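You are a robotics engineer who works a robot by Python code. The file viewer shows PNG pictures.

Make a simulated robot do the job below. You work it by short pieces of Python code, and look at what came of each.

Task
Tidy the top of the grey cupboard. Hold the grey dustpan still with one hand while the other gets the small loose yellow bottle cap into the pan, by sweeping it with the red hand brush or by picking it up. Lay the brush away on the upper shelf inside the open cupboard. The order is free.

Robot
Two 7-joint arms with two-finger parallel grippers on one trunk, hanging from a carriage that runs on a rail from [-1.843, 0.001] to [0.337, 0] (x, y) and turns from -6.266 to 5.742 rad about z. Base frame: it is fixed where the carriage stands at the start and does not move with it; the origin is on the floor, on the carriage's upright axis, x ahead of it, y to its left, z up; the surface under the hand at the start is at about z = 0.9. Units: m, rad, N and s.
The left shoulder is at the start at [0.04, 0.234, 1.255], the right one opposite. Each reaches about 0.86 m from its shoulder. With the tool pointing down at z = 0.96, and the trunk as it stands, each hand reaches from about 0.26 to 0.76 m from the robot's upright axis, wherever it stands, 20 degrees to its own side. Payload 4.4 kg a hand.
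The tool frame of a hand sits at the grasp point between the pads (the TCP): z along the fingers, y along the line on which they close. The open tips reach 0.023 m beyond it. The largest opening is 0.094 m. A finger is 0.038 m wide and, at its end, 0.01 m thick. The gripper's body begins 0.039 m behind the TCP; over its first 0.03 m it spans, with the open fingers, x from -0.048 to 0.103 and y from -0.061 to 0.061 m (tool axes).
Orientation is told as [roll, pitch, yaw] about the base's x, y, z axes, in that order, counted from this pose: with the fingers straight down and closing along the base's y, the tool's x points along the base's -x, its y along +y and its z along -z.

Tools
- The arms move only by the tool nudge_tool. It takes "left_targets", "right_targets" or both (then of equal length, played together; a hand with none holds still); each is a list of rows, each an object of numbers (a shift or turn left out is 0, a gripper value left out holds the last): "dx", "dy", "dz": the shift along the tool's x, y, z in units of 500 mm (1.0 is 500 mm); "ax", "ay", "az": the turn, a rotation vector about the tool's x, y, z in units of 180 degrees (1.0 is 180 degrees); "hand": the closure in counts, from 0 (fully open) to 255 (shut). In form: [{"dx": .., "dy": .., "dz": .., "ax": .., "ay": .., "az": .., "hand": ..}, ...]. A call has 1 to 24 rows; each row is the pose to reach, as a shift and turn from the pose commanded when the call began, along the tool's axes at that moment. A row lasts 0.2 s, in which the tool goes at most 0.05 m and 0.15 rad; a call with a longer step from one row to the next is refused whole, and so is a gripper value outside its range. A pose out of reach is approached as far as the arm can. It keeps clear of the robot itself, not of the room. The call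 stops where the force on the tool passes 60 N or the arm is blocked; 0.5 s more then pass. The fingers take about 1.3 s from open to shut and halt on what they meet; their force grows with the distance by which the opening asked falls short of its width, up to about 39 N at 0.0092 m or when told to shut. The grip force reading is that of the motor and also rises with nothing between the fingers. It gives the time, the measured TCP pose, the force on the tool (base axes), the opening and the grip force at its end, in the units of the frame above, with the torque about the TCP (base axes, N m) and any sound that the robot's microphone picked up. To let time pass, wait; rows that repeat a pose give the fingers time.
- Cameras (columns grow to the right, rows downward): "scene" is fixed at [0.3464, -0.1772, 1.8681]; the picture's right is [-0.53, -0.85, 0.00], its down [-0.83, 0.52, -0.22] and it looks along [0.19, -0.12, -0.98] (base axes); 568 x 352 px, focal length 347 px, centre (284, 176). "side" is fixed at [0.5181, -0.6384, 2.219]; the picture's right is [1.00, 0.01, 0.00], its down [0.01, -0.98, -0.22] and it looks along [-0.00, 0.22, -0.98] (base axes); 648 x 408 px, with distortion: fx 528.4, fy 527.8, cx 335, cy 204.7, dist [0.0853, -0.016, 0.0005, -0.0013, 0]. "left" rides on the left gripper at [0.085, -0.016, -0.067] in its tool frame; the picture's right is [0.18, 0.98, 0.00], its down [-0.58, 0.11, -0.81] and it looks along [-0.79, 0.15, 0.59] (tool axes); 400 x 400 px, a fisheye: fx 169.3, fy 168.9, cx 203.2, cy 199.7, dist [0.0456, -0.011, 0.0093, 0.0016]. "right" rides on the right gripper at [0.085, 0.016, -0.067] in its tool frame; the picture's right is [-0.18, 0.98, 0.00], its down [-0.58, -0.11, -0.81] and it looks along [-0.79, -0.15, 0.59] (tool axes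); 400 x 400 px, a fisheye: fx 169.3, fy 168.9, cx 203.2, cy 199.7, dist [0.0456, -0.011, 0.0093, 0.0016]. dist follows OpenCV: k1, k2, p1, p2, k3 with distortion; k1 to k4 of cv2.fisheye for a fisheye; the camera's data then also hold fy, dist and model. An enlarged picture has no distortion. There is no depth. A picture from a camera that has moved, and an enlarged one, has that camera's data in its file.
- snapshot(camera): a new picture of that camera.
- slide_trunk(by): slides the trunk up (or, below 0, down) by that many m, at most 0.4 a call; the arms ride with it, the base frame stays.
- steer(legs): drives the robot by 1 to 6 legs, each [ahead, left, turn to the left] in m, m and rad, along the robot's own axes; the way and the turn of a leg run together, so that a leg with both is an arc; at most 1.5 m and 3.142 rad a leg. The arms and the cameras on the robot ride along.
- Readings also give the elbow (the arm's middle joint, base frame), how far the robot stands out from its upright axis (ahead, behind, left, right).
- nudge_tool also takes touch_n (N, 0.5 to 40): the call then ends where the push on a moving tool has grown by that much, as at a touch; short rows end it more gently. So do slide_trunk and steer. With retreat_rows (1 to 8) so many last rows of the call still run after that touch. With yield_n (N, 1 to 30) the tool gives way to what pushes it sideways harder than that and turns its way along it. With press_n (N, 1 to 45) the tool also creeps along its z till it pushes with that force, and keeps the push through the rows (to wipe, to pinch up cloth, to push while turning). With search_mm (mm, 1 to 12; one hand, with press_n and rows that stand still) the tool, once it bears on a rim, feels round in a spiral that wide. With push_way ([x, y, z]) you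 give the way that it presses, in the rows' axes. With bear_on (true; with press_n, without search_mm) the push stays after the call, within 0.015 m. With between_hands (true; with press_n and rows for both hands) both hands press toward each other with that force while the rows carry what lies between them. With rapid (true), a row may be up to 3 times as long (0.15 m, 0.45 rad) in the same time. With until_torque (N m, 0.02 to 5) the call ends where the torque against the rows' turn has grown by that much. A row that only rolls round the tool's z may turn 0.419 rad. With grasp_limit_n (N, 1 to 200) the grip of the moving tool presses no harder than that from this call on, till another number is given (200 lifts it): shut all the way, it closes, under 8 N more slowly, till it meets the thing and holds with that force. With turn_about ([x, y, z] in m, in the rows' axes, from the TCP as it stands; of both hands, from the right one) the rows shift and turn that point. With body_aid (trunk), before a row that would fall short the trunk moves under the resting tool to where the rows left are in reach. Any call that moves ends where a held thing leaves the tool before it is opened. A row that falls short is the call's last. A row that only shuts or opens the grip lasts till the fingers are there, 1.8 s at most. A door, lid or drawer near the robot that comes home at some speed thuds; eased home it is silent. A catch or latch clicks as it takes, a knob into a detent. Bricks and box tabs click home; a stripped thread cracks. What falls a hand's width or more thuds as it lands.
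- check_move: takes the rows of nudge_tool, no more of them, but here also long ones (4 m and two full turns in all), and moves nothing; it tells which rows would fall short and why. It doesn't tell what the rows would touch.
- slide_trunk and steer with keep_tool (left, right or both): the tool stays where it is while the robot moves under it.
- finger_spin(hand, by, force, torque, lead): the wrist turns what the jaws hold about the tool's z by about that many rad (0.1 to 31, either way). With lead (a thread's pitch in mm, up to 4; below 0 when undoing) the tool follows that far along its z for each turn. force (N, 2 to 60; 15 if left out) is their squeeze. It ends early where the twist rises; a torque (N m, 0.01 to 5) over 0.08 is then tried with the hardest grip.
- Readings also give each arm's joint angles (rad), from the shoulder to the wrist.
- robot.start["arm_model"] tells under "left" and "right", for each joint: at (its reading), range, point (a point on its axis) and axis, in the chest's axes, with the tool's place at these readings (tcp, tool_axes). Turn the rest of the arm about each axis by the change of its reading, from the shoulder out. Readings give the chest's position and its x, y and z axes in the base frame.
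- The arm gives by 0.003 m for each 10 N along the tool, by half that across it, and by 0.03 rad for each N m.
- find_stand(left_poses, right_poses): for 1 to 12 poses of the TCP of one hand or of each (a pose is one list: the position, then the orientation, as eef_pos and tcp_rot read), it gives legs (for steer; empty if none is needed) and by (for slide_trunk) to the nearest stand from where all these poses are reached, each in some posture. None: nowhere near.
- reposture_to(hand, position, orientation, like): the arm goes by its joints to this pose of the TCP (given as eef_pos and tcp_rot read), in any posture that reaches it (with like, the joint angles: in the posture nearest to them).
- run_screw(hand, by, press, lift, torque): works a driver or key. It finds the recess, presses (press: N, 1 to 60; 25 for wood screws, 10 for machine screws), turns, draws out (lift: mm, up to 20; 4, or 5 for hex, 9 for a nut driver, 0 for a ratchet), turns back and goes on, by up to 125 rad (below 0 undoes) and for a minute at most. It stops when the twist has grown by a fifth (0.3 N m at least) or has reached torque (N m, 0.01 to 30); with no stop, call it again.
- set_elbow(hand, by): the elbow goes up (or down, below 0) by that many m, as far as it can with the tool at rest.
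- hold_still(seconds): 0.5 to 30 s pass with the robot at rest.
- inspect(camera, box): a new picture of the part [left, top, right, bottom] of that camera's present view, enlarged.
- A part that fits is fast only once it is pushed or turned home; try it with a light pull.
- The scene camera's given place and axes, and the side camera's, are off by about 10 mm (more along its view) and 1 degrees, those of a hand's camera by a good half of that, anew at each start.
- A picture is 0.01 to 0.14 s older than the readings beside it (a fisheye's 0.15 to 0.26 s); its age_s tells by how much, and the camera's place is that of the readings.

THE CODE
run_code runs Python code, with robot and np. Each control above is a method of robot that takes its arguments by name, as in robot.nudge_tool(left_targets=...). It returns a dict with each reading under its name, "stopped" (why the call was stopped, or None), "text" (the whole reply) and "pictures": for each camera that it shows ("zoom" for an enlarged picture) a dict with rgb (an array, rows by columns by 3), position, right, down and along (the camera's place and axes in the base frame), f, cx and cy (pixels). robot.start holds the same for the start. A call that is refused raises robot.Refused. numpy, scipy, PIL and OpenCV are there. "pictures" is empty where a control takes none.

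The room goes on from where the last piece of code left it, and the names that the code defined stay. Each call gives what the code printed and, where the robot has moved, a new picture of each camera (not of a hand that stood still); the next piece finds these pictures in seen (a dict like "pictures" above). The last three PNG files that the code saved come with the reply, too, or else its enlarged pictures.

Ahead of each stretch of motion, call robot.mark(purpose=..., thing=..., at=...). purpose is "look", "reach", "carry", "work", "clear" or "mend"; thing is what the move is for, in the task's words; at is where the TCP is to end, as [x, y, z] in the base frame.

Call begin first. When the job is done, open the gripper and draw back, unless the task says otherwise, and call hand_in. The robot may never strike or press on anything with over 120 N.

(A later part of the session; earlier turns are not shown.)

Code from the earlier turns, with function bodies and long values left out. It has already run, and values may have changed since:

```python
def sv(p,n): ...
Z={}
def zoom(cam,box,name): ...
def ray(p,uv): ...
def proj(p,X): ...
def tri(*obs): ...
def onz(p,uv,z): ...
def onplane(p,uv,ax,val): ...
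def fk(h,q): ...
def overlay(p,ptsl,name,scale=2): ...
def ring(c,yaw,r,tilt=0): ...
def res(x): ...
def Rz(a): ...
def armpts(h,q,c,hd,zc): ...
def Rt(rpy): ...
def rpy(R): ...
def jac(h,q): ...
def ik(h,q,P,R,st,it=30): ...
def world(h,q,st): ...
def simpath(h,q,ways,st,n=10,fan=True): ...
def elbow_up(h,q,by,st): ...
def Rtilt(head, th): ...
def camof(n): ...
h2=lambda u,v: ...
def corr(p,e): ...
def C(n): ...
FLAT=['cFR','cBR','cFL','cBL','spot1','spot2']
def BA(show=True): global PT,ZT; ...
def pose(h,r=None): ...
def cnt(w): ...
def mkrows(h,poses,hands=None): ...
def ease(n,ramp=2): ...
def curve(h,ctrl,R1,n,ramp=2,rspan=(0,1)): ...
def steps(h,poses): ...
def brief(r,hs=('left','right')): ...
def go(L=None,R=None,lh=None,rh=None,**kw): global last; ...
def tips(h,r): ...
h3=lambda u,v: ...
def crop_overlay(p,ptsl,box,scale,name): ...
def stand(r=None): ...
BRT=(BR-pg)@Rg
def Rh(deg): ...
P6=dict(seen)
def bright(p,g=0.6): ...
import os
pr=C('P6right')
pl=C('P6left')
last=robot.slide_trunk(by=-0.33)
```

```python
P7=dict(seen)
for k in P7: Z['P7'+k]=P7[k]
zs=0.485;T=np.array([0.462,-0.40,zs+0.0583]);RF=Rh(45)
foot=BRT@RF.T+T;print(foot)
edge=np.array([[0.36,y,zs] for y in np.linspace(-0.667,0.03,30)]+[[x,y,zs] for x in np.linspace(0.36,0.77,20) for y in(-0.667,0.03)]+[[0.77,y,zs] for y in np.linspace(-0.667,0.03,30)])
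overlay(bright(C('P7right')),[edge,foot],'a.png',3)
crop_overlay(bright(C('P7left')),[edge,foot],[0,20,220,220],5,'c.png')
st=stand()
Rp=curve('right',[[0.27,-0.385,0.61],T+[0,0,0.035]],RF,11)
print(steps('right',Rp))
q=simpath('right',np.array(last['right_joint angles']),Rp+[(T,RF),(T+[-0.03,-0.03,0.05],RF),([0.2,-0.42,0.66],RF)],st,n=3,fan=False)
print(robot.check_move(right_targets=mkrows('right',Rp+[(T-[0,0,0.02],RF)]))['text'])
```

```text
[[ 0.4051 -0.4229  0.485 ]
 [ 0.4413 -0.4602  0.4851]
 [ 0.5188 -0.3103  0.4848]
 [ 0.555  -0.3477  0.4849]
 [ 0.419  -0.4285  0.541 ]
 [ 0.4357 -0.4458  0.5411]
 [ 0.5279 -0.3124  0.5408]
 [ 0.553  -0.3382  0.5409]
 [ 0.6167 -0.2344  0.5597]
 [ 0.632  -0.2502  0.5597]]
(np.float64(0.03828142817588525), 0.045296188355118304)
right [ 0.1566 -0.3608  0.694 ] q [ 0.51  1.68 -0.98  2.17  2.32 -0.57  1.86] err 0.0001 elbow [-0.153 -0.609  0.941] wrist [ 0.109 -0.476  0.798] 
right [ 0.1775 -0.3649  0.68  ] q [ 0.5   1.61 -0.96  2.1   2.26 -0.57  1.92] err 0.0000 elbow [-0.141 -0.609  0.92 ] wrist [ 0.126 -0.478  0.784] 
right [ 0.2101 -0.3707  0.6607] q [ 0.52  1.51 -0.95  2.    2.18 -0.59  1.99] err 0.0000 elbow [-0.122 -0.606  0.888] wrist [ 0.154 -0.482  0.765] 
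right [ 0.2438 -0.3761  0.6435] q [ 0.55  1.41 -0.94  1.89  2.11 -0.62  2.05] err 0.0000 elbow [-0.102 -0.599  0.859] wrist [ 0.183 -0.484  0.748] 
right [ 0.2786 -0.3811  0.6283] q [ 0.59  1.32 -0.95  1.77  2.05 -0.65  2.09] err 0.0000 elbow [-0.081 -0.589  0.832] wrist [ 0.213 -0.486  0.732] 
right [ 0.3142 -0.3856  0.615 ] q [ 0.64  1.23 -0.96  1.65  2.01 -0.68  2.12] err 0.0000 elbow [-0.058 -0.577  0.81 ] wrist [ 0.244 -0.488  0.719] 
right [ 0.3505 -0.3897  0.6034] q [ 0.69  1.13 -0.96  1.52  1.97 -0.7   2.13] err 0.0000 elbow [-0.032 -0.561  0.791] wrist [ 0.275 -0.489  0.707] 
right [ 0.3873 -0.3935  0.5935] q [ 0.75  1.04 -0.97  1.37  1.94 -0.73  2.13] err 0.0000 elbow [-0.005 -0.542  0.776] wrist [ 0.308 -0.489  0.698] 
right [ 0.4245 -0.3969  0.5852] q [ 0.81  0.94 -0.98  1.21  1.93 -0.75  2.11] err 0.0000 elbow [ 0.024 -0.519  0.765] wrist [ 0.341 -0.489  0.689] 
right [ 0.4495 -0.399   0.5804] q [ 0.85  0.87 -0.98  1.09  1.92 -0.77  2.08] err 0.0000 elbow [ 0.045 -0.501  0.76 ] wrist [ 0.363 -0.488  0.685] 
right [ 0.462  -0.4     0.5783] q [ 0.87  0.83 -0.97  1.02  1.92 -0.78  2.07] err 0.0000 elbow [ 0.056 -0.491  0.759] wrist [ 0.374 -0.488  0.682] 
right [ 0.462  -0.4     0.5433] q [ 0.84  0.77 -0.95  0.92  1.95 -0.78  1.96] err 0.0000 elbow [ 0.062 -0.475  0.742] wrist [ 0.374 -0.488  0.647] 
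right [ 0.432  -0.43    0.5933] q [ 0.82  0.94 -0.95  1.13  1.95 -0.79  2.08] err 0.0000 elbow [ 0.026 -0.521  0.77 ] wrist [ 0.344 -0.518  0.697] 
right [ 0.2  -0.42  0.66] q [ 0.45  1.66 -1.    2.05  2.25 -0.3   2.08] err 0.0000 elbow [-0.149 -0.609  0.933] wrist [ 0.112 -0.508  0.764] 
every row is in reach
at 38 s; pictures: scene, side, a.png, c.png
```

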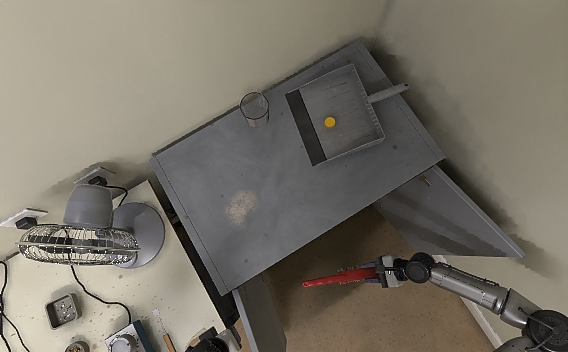

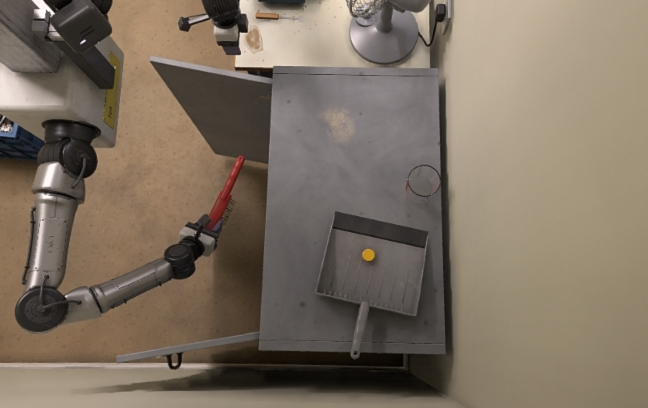

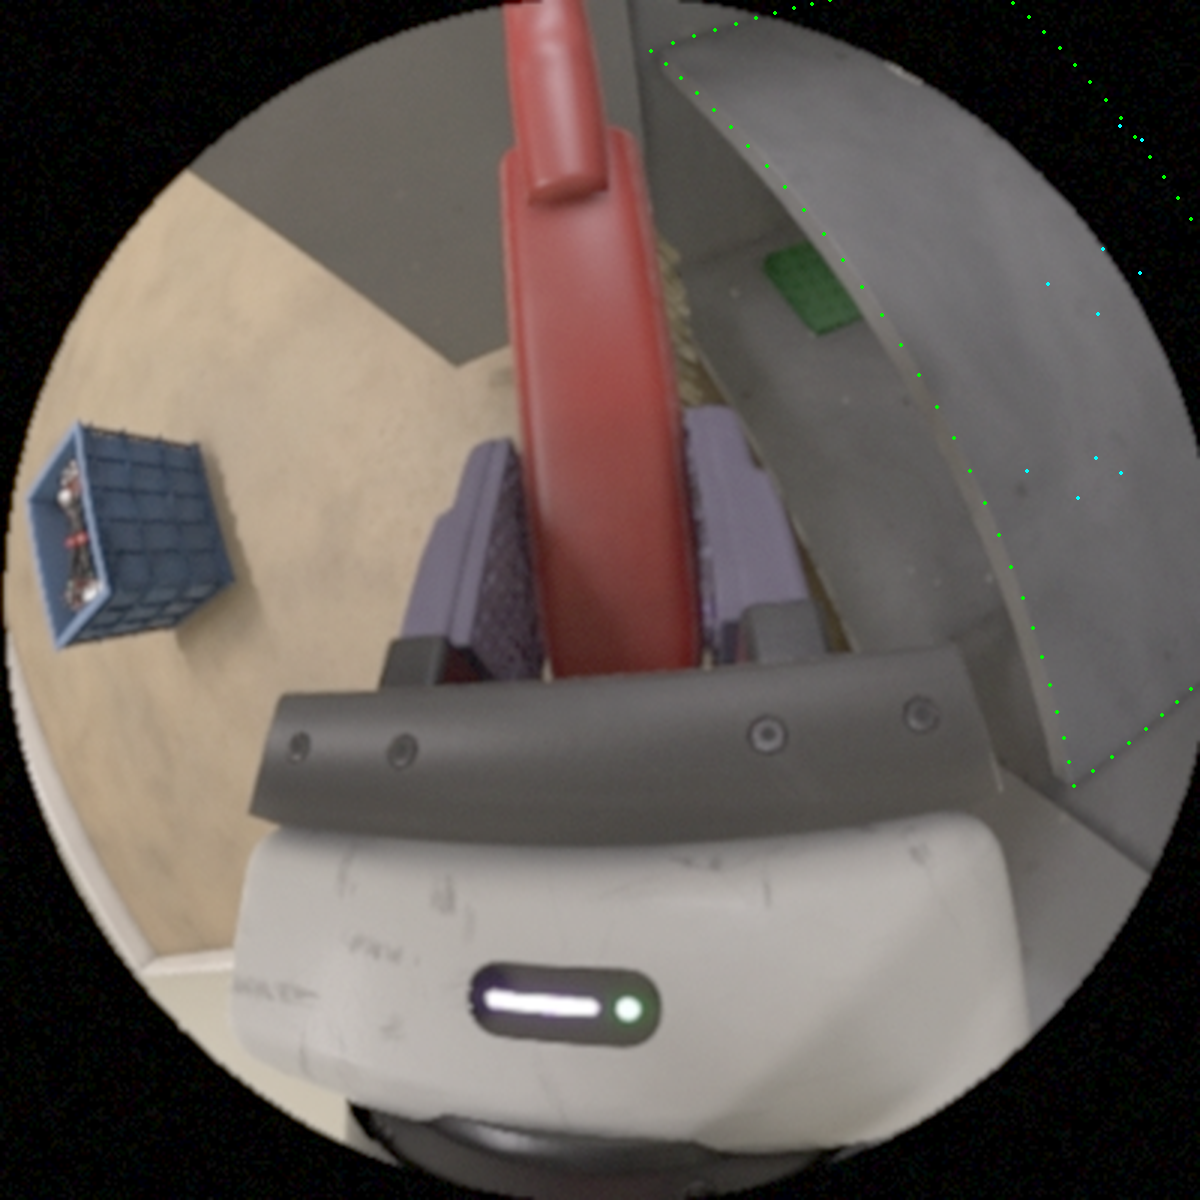

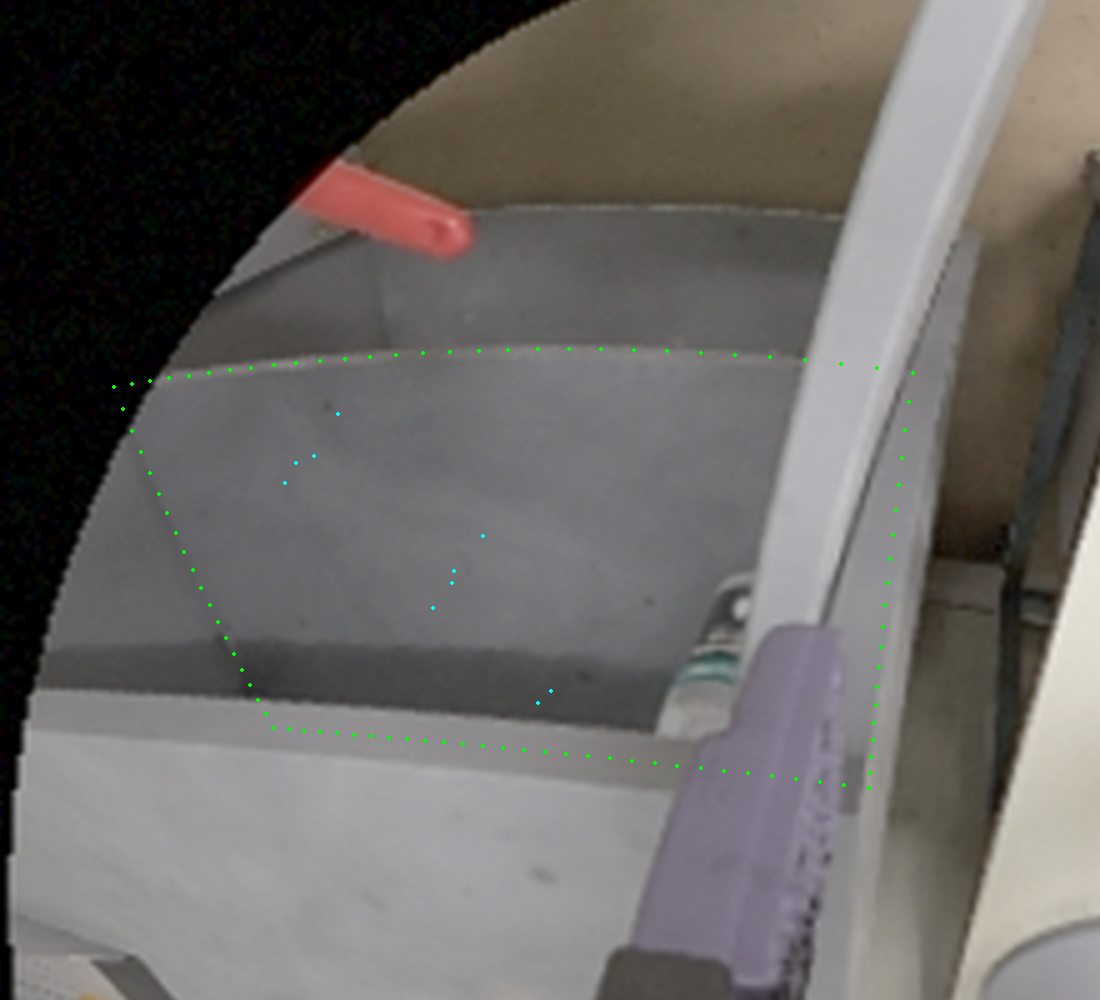

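```python
T=np.array([0.468,-0.40,zs+0.0583])
robot.mark(purpose='carry',thing='red hand brush',at=list(map(float,T)))
Rp=curve('right',[[0.27,-0.385,0.62],T+[-0.01,0,0.055],T+[0,0,0.016]],RF,11)
print(steps('right',Rp))
r=go(R=Rp)
if not r['stopped'] and r['right_force'][2]<0:
    r=go(R=[(T+[0,0,dz],RF) for dz in (0.011,0.006,0.003,0,-0.003,-0.006,-0.009)],touch_n=3)
```

```text
(np.float64(0.03973323958698534), 0.045296188355118304)
t 41.3 stopped None robot [-0.2074, -0.0002, 0.01] chest [-0.2079, 0.0005, 0.9205]
left pos [0.2399, 0.0836, 0.9894] rot [-0.001, 0.004, 0.008] F [0.6, 1.1, 0.3] T [-0.01, -0.01, 0.01] w 0.0558 gf 0.1 
   q [2.26, 0.468, -1.806, 1.763, 2.189, -1.559, 1.216] elbow [0.1003, 0.3801, 1.1385]
right pos [0.4675, -0.3985, 0.5591] rot [0.005, 0.871, -2.356] F [-0.7, 0.1, -1.7] T [-0.07, 0.06, 0.05] w 0.0359 gf 34.6 
   q [0.845, 0.766, -0.908, 0.925, 1.888, -0.806, 2.007] elbow [0.0639, -0.4741, 0.7468]
>> right joints allow a turn about the tool's z of: [1.047, -4.887]
t 43.2 stopped stopped in row 7 (right hand): the force on the tool changed by as much as was asked; the commanded pose now lies on the row's line, as far along as the tool got robot [-0.2074, -0.0002, 0.01] chest [-0.2079, 0.0005, 0.9204]
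left pos [0.2399, 0.0837, 0.9893] rot [-0.001, 0.004, 0.008] F [0.3, -0.2, 0.4] T [-0.02, 0.0, -0.01] w 0.0558 gf 0.1 
   q [2.26, 0.468, -1.806, 1.763, 2.189, -1.559, 1.216] elbow [0.1003, 0.3801, 1.1385]
right pos [0.4679, -0.4013, 0.5395] rot [0.003, 0.874, -2.35] F [0.5, 0.0, -2.1] T [-0.09, 0.06, 0.02] w 0.0359 gf 34.9 
   q [0.833, 0.726, -0.88, 0.846, 1.911, -0.826, 1.925] elbow [0.068, -0.464, 0.7357]
>> right joints allow a turn about the tool's z of: [1.047, -4.887]
>> stopped in row 7 (right hand): the force on the tool changed by as much as was asked; the commanded pose now lies on the row's line, as far along as the tool got
at 43 s; pictures: scene, right, side
```

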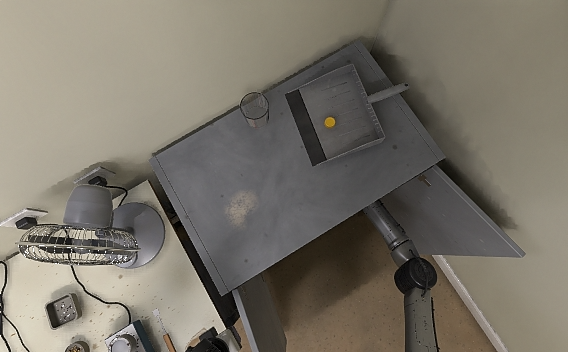

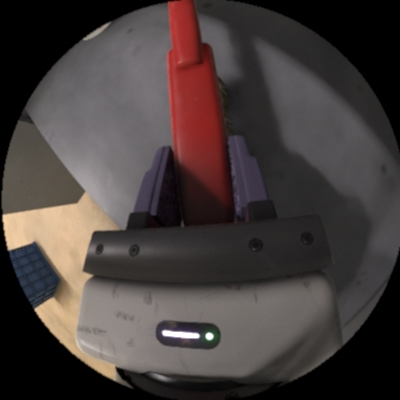

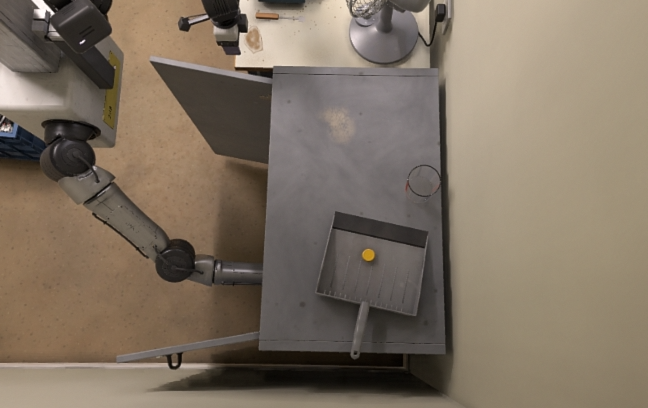

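```python
p0,Rc=pose('right')
r=go(R=[(p0+[0,0,-0.0015],Rc)])
if r['right_force'][2]>-1.2:
    p0,Rc=pose('right')
    robot.mark(purpose='clear',thing='red hand brush',at=[0.22,-0.42,0.67])
    r=go(R=[(p0,Rc)],rh=[cnt(0.08)])
```

```text
t 43.7 stopped None robot [-0.2074, -0.0002, 0.01] chest [-0.2075, 0.0003, 0.9206]
left pos [0.2403, 0.0834, 0.9896] rot [-0.001, 0.002, 0.008] F [-0.7, 0.5, 0.1] T [0.01, 0.0, -0.01] w 0.0558 gf 0.1 
   q [2.26, 0.468, -1.806, 1.763, 2.189, -1.559, 1.216] elbow [0.1003, 0.3801, 1.1385]
right pos [0.469, -0.4028, 0.5393] rot [0.003, 0.874, -2.35] F [-0.5, 0.4, 1.6] T [-0.15, 0.14, -0.02] w 0.0359 gf 35.1 
   q [0.833, 0.724, -0.88, 0.843, 1.911, -0.826, 1.923] elbow [0.068, -0.4653, 0.737]
>> right joints allow a turn about the tool's z of: [1.047, -4.887]
t 45.1 stopped None robot [-0.2074, -0.0002, 0.01] chest [-0.2075, 0.0004, 0.9205]
left pos [0.2403, 0.0835, 0.9895] rot [-0.001, 0.004, 0.008] F [-0.3, -0.2, 0.2] T [0.0, 0.02, 0.02] w 0.0558 gf 0.1 
   q [2.26, 0.468, -1.806, 1.763, 2.189, -1.559, 1.216] elbow [0.1003, 0.3801, 1.1385]
right pos [0.4691, -0.4002, 0.5392] rot [0.001, 0.872, -2.351] F [0.7, 0.3, 1.2] T [-0.04, 0.1, 0.0] w 0.0805 gf 0.0 
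   q [0.833, 0.723, -0.88, 0.84, 1.909, -0.826, 1.922] elbow [0.0682, -0.4607, 0.7378]
>> right joints allow a turn about the tool's z of: [1.047, -4.887]
at 45 s; pictures: scene, right, side
```

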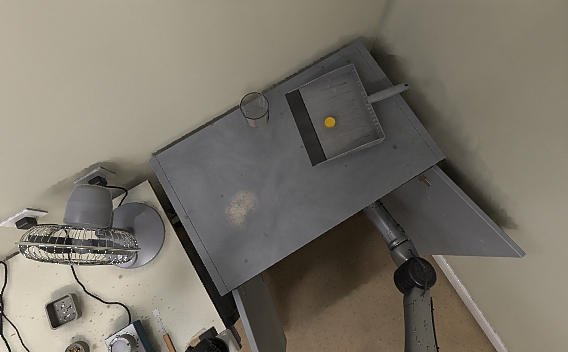

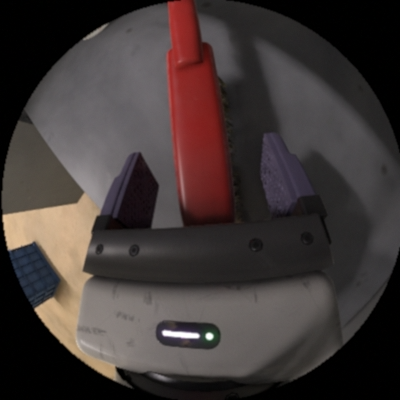

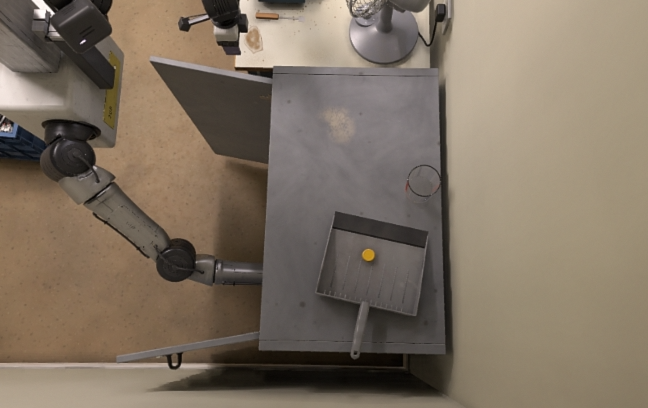

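```python
p0,Rc=pose('right');Tfin,Rfin=p0.copy(),Rc.copy()
Rp=curve('right',[p0+[-0.02,-0.02,0.11],[0.40,-0.43,0.65],[0.22,-0.41,0.68]],Rc,10)
print(steps('right',Rp));print(np.array([[(p-p0)@Rc[:,1],p[2]-p0[2]] for p,_ in Rp[:4]]))
ck=robot.check_move(right_targets=mkrows('right',Rp));print(ck['text'])
if 'every row' in ck['text']:
    r=go(R=Rp)
    for h in('right','left'):
        Z['F'+h]=robot.snapshot(camera=h)['pictures'][h]
    overlay(bright(C('Fright')),[BRT@Rfin.T+Tfin],'a.png',2)
    crop_overlay(bright(C('Fleft')),[],[0,20,220,260],4,'c.png')
    zoom('side',[240,50,470,370],'s9')
```

```text
(np.float64(0.03955667192366111), 0.0)
[[-0.0001  0.0127]
 [-0.0016  0.0377]
 [-0.0094  0.0719]
 [-0.0272  0.0968]]
every row is in reach
t 47.6 stopped None robot [-0.2074, -0.0002, 0.01] chest [-0.2076, 0.0004, 0.92]
left pos [0.2402, 0.0835, 0.9895] rot [-0.001, 0.004, 0.008] F [0.6, 0.0, 0.4] T [-0.02, -0.01, -0.03] w 0.0558 gf 0.0 
   q [2.26, 0.468, -1.806, 1.761, 2.189, -1.559, 1.215] elbow [0.0995, 0.3766, 1.1341]
right pos [0.2187, -0.4111, 0.6803] rot [0.001, 0.872, -2.351] F [-0.3, 0.2, 0.2] T [0.02, -0.01, -0.03] w 0.0805 gf 0.1 
   q [0.471, 1.62, -0.929, 2.044, 2.063, -0.372, 2.307] elbow [-0.143, -0.61, 0.9217]
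>> right joints allow a turn about the tool's z of: [0.698, -5.236]
s9 1.29 times; it has an f, cx and cy of its own (411, 648, 3)
at 48 s; pictures: scene, right, side, a.png, c.png, s9.png
```

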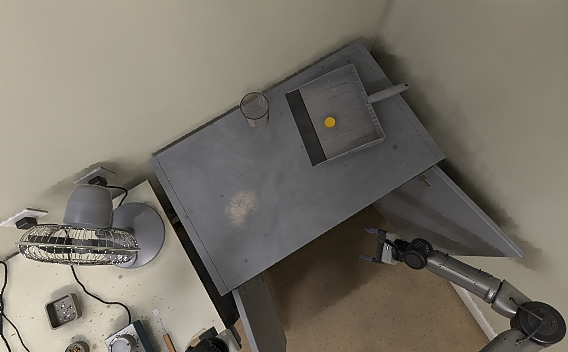

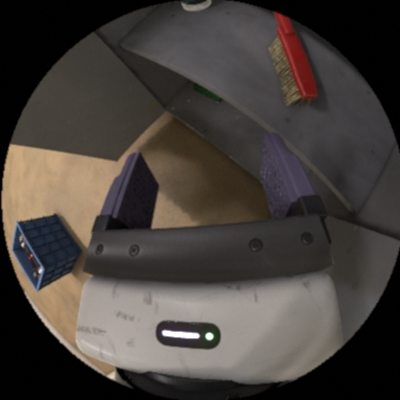

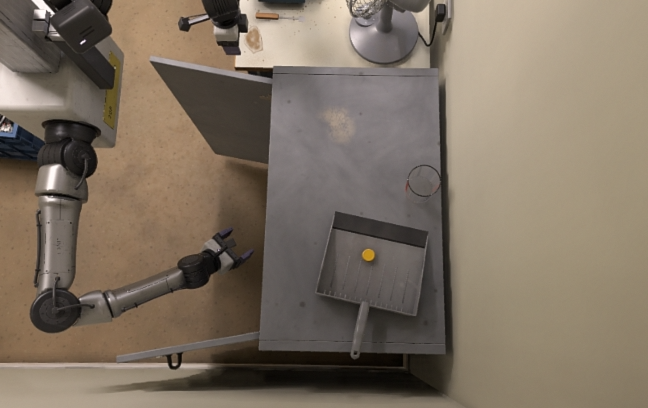

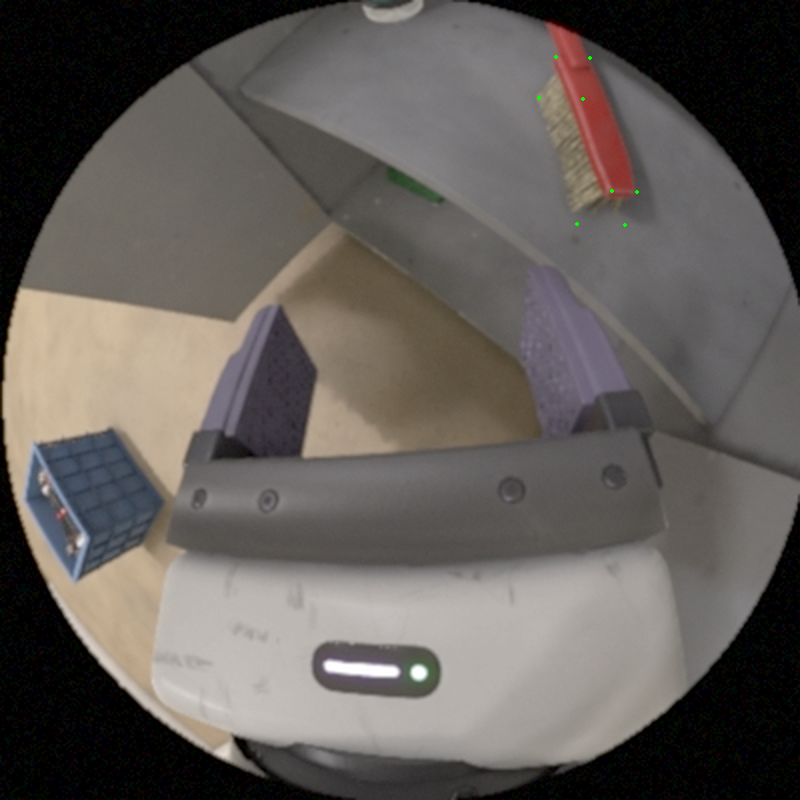

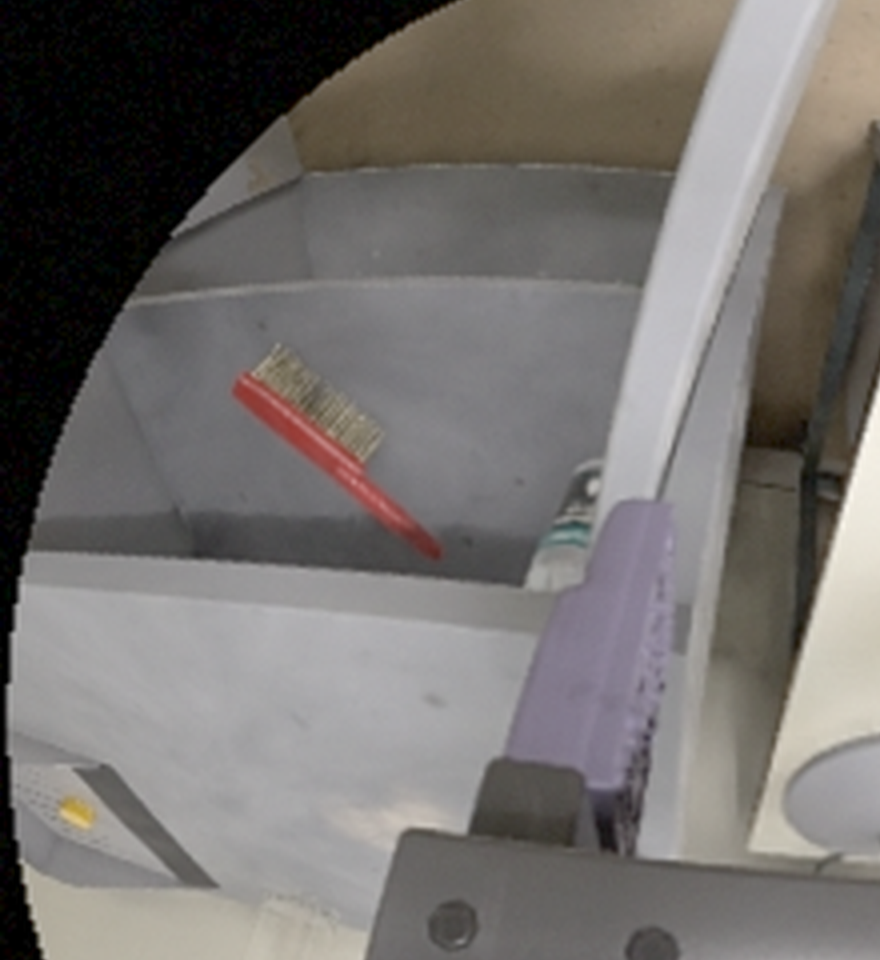

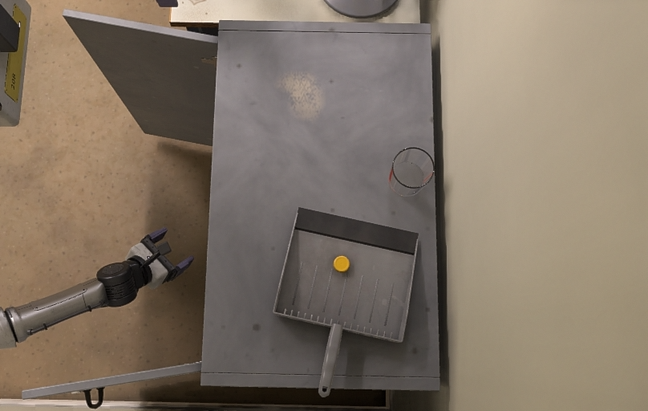

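Request:
hand_in()

```text
Handed in.
```

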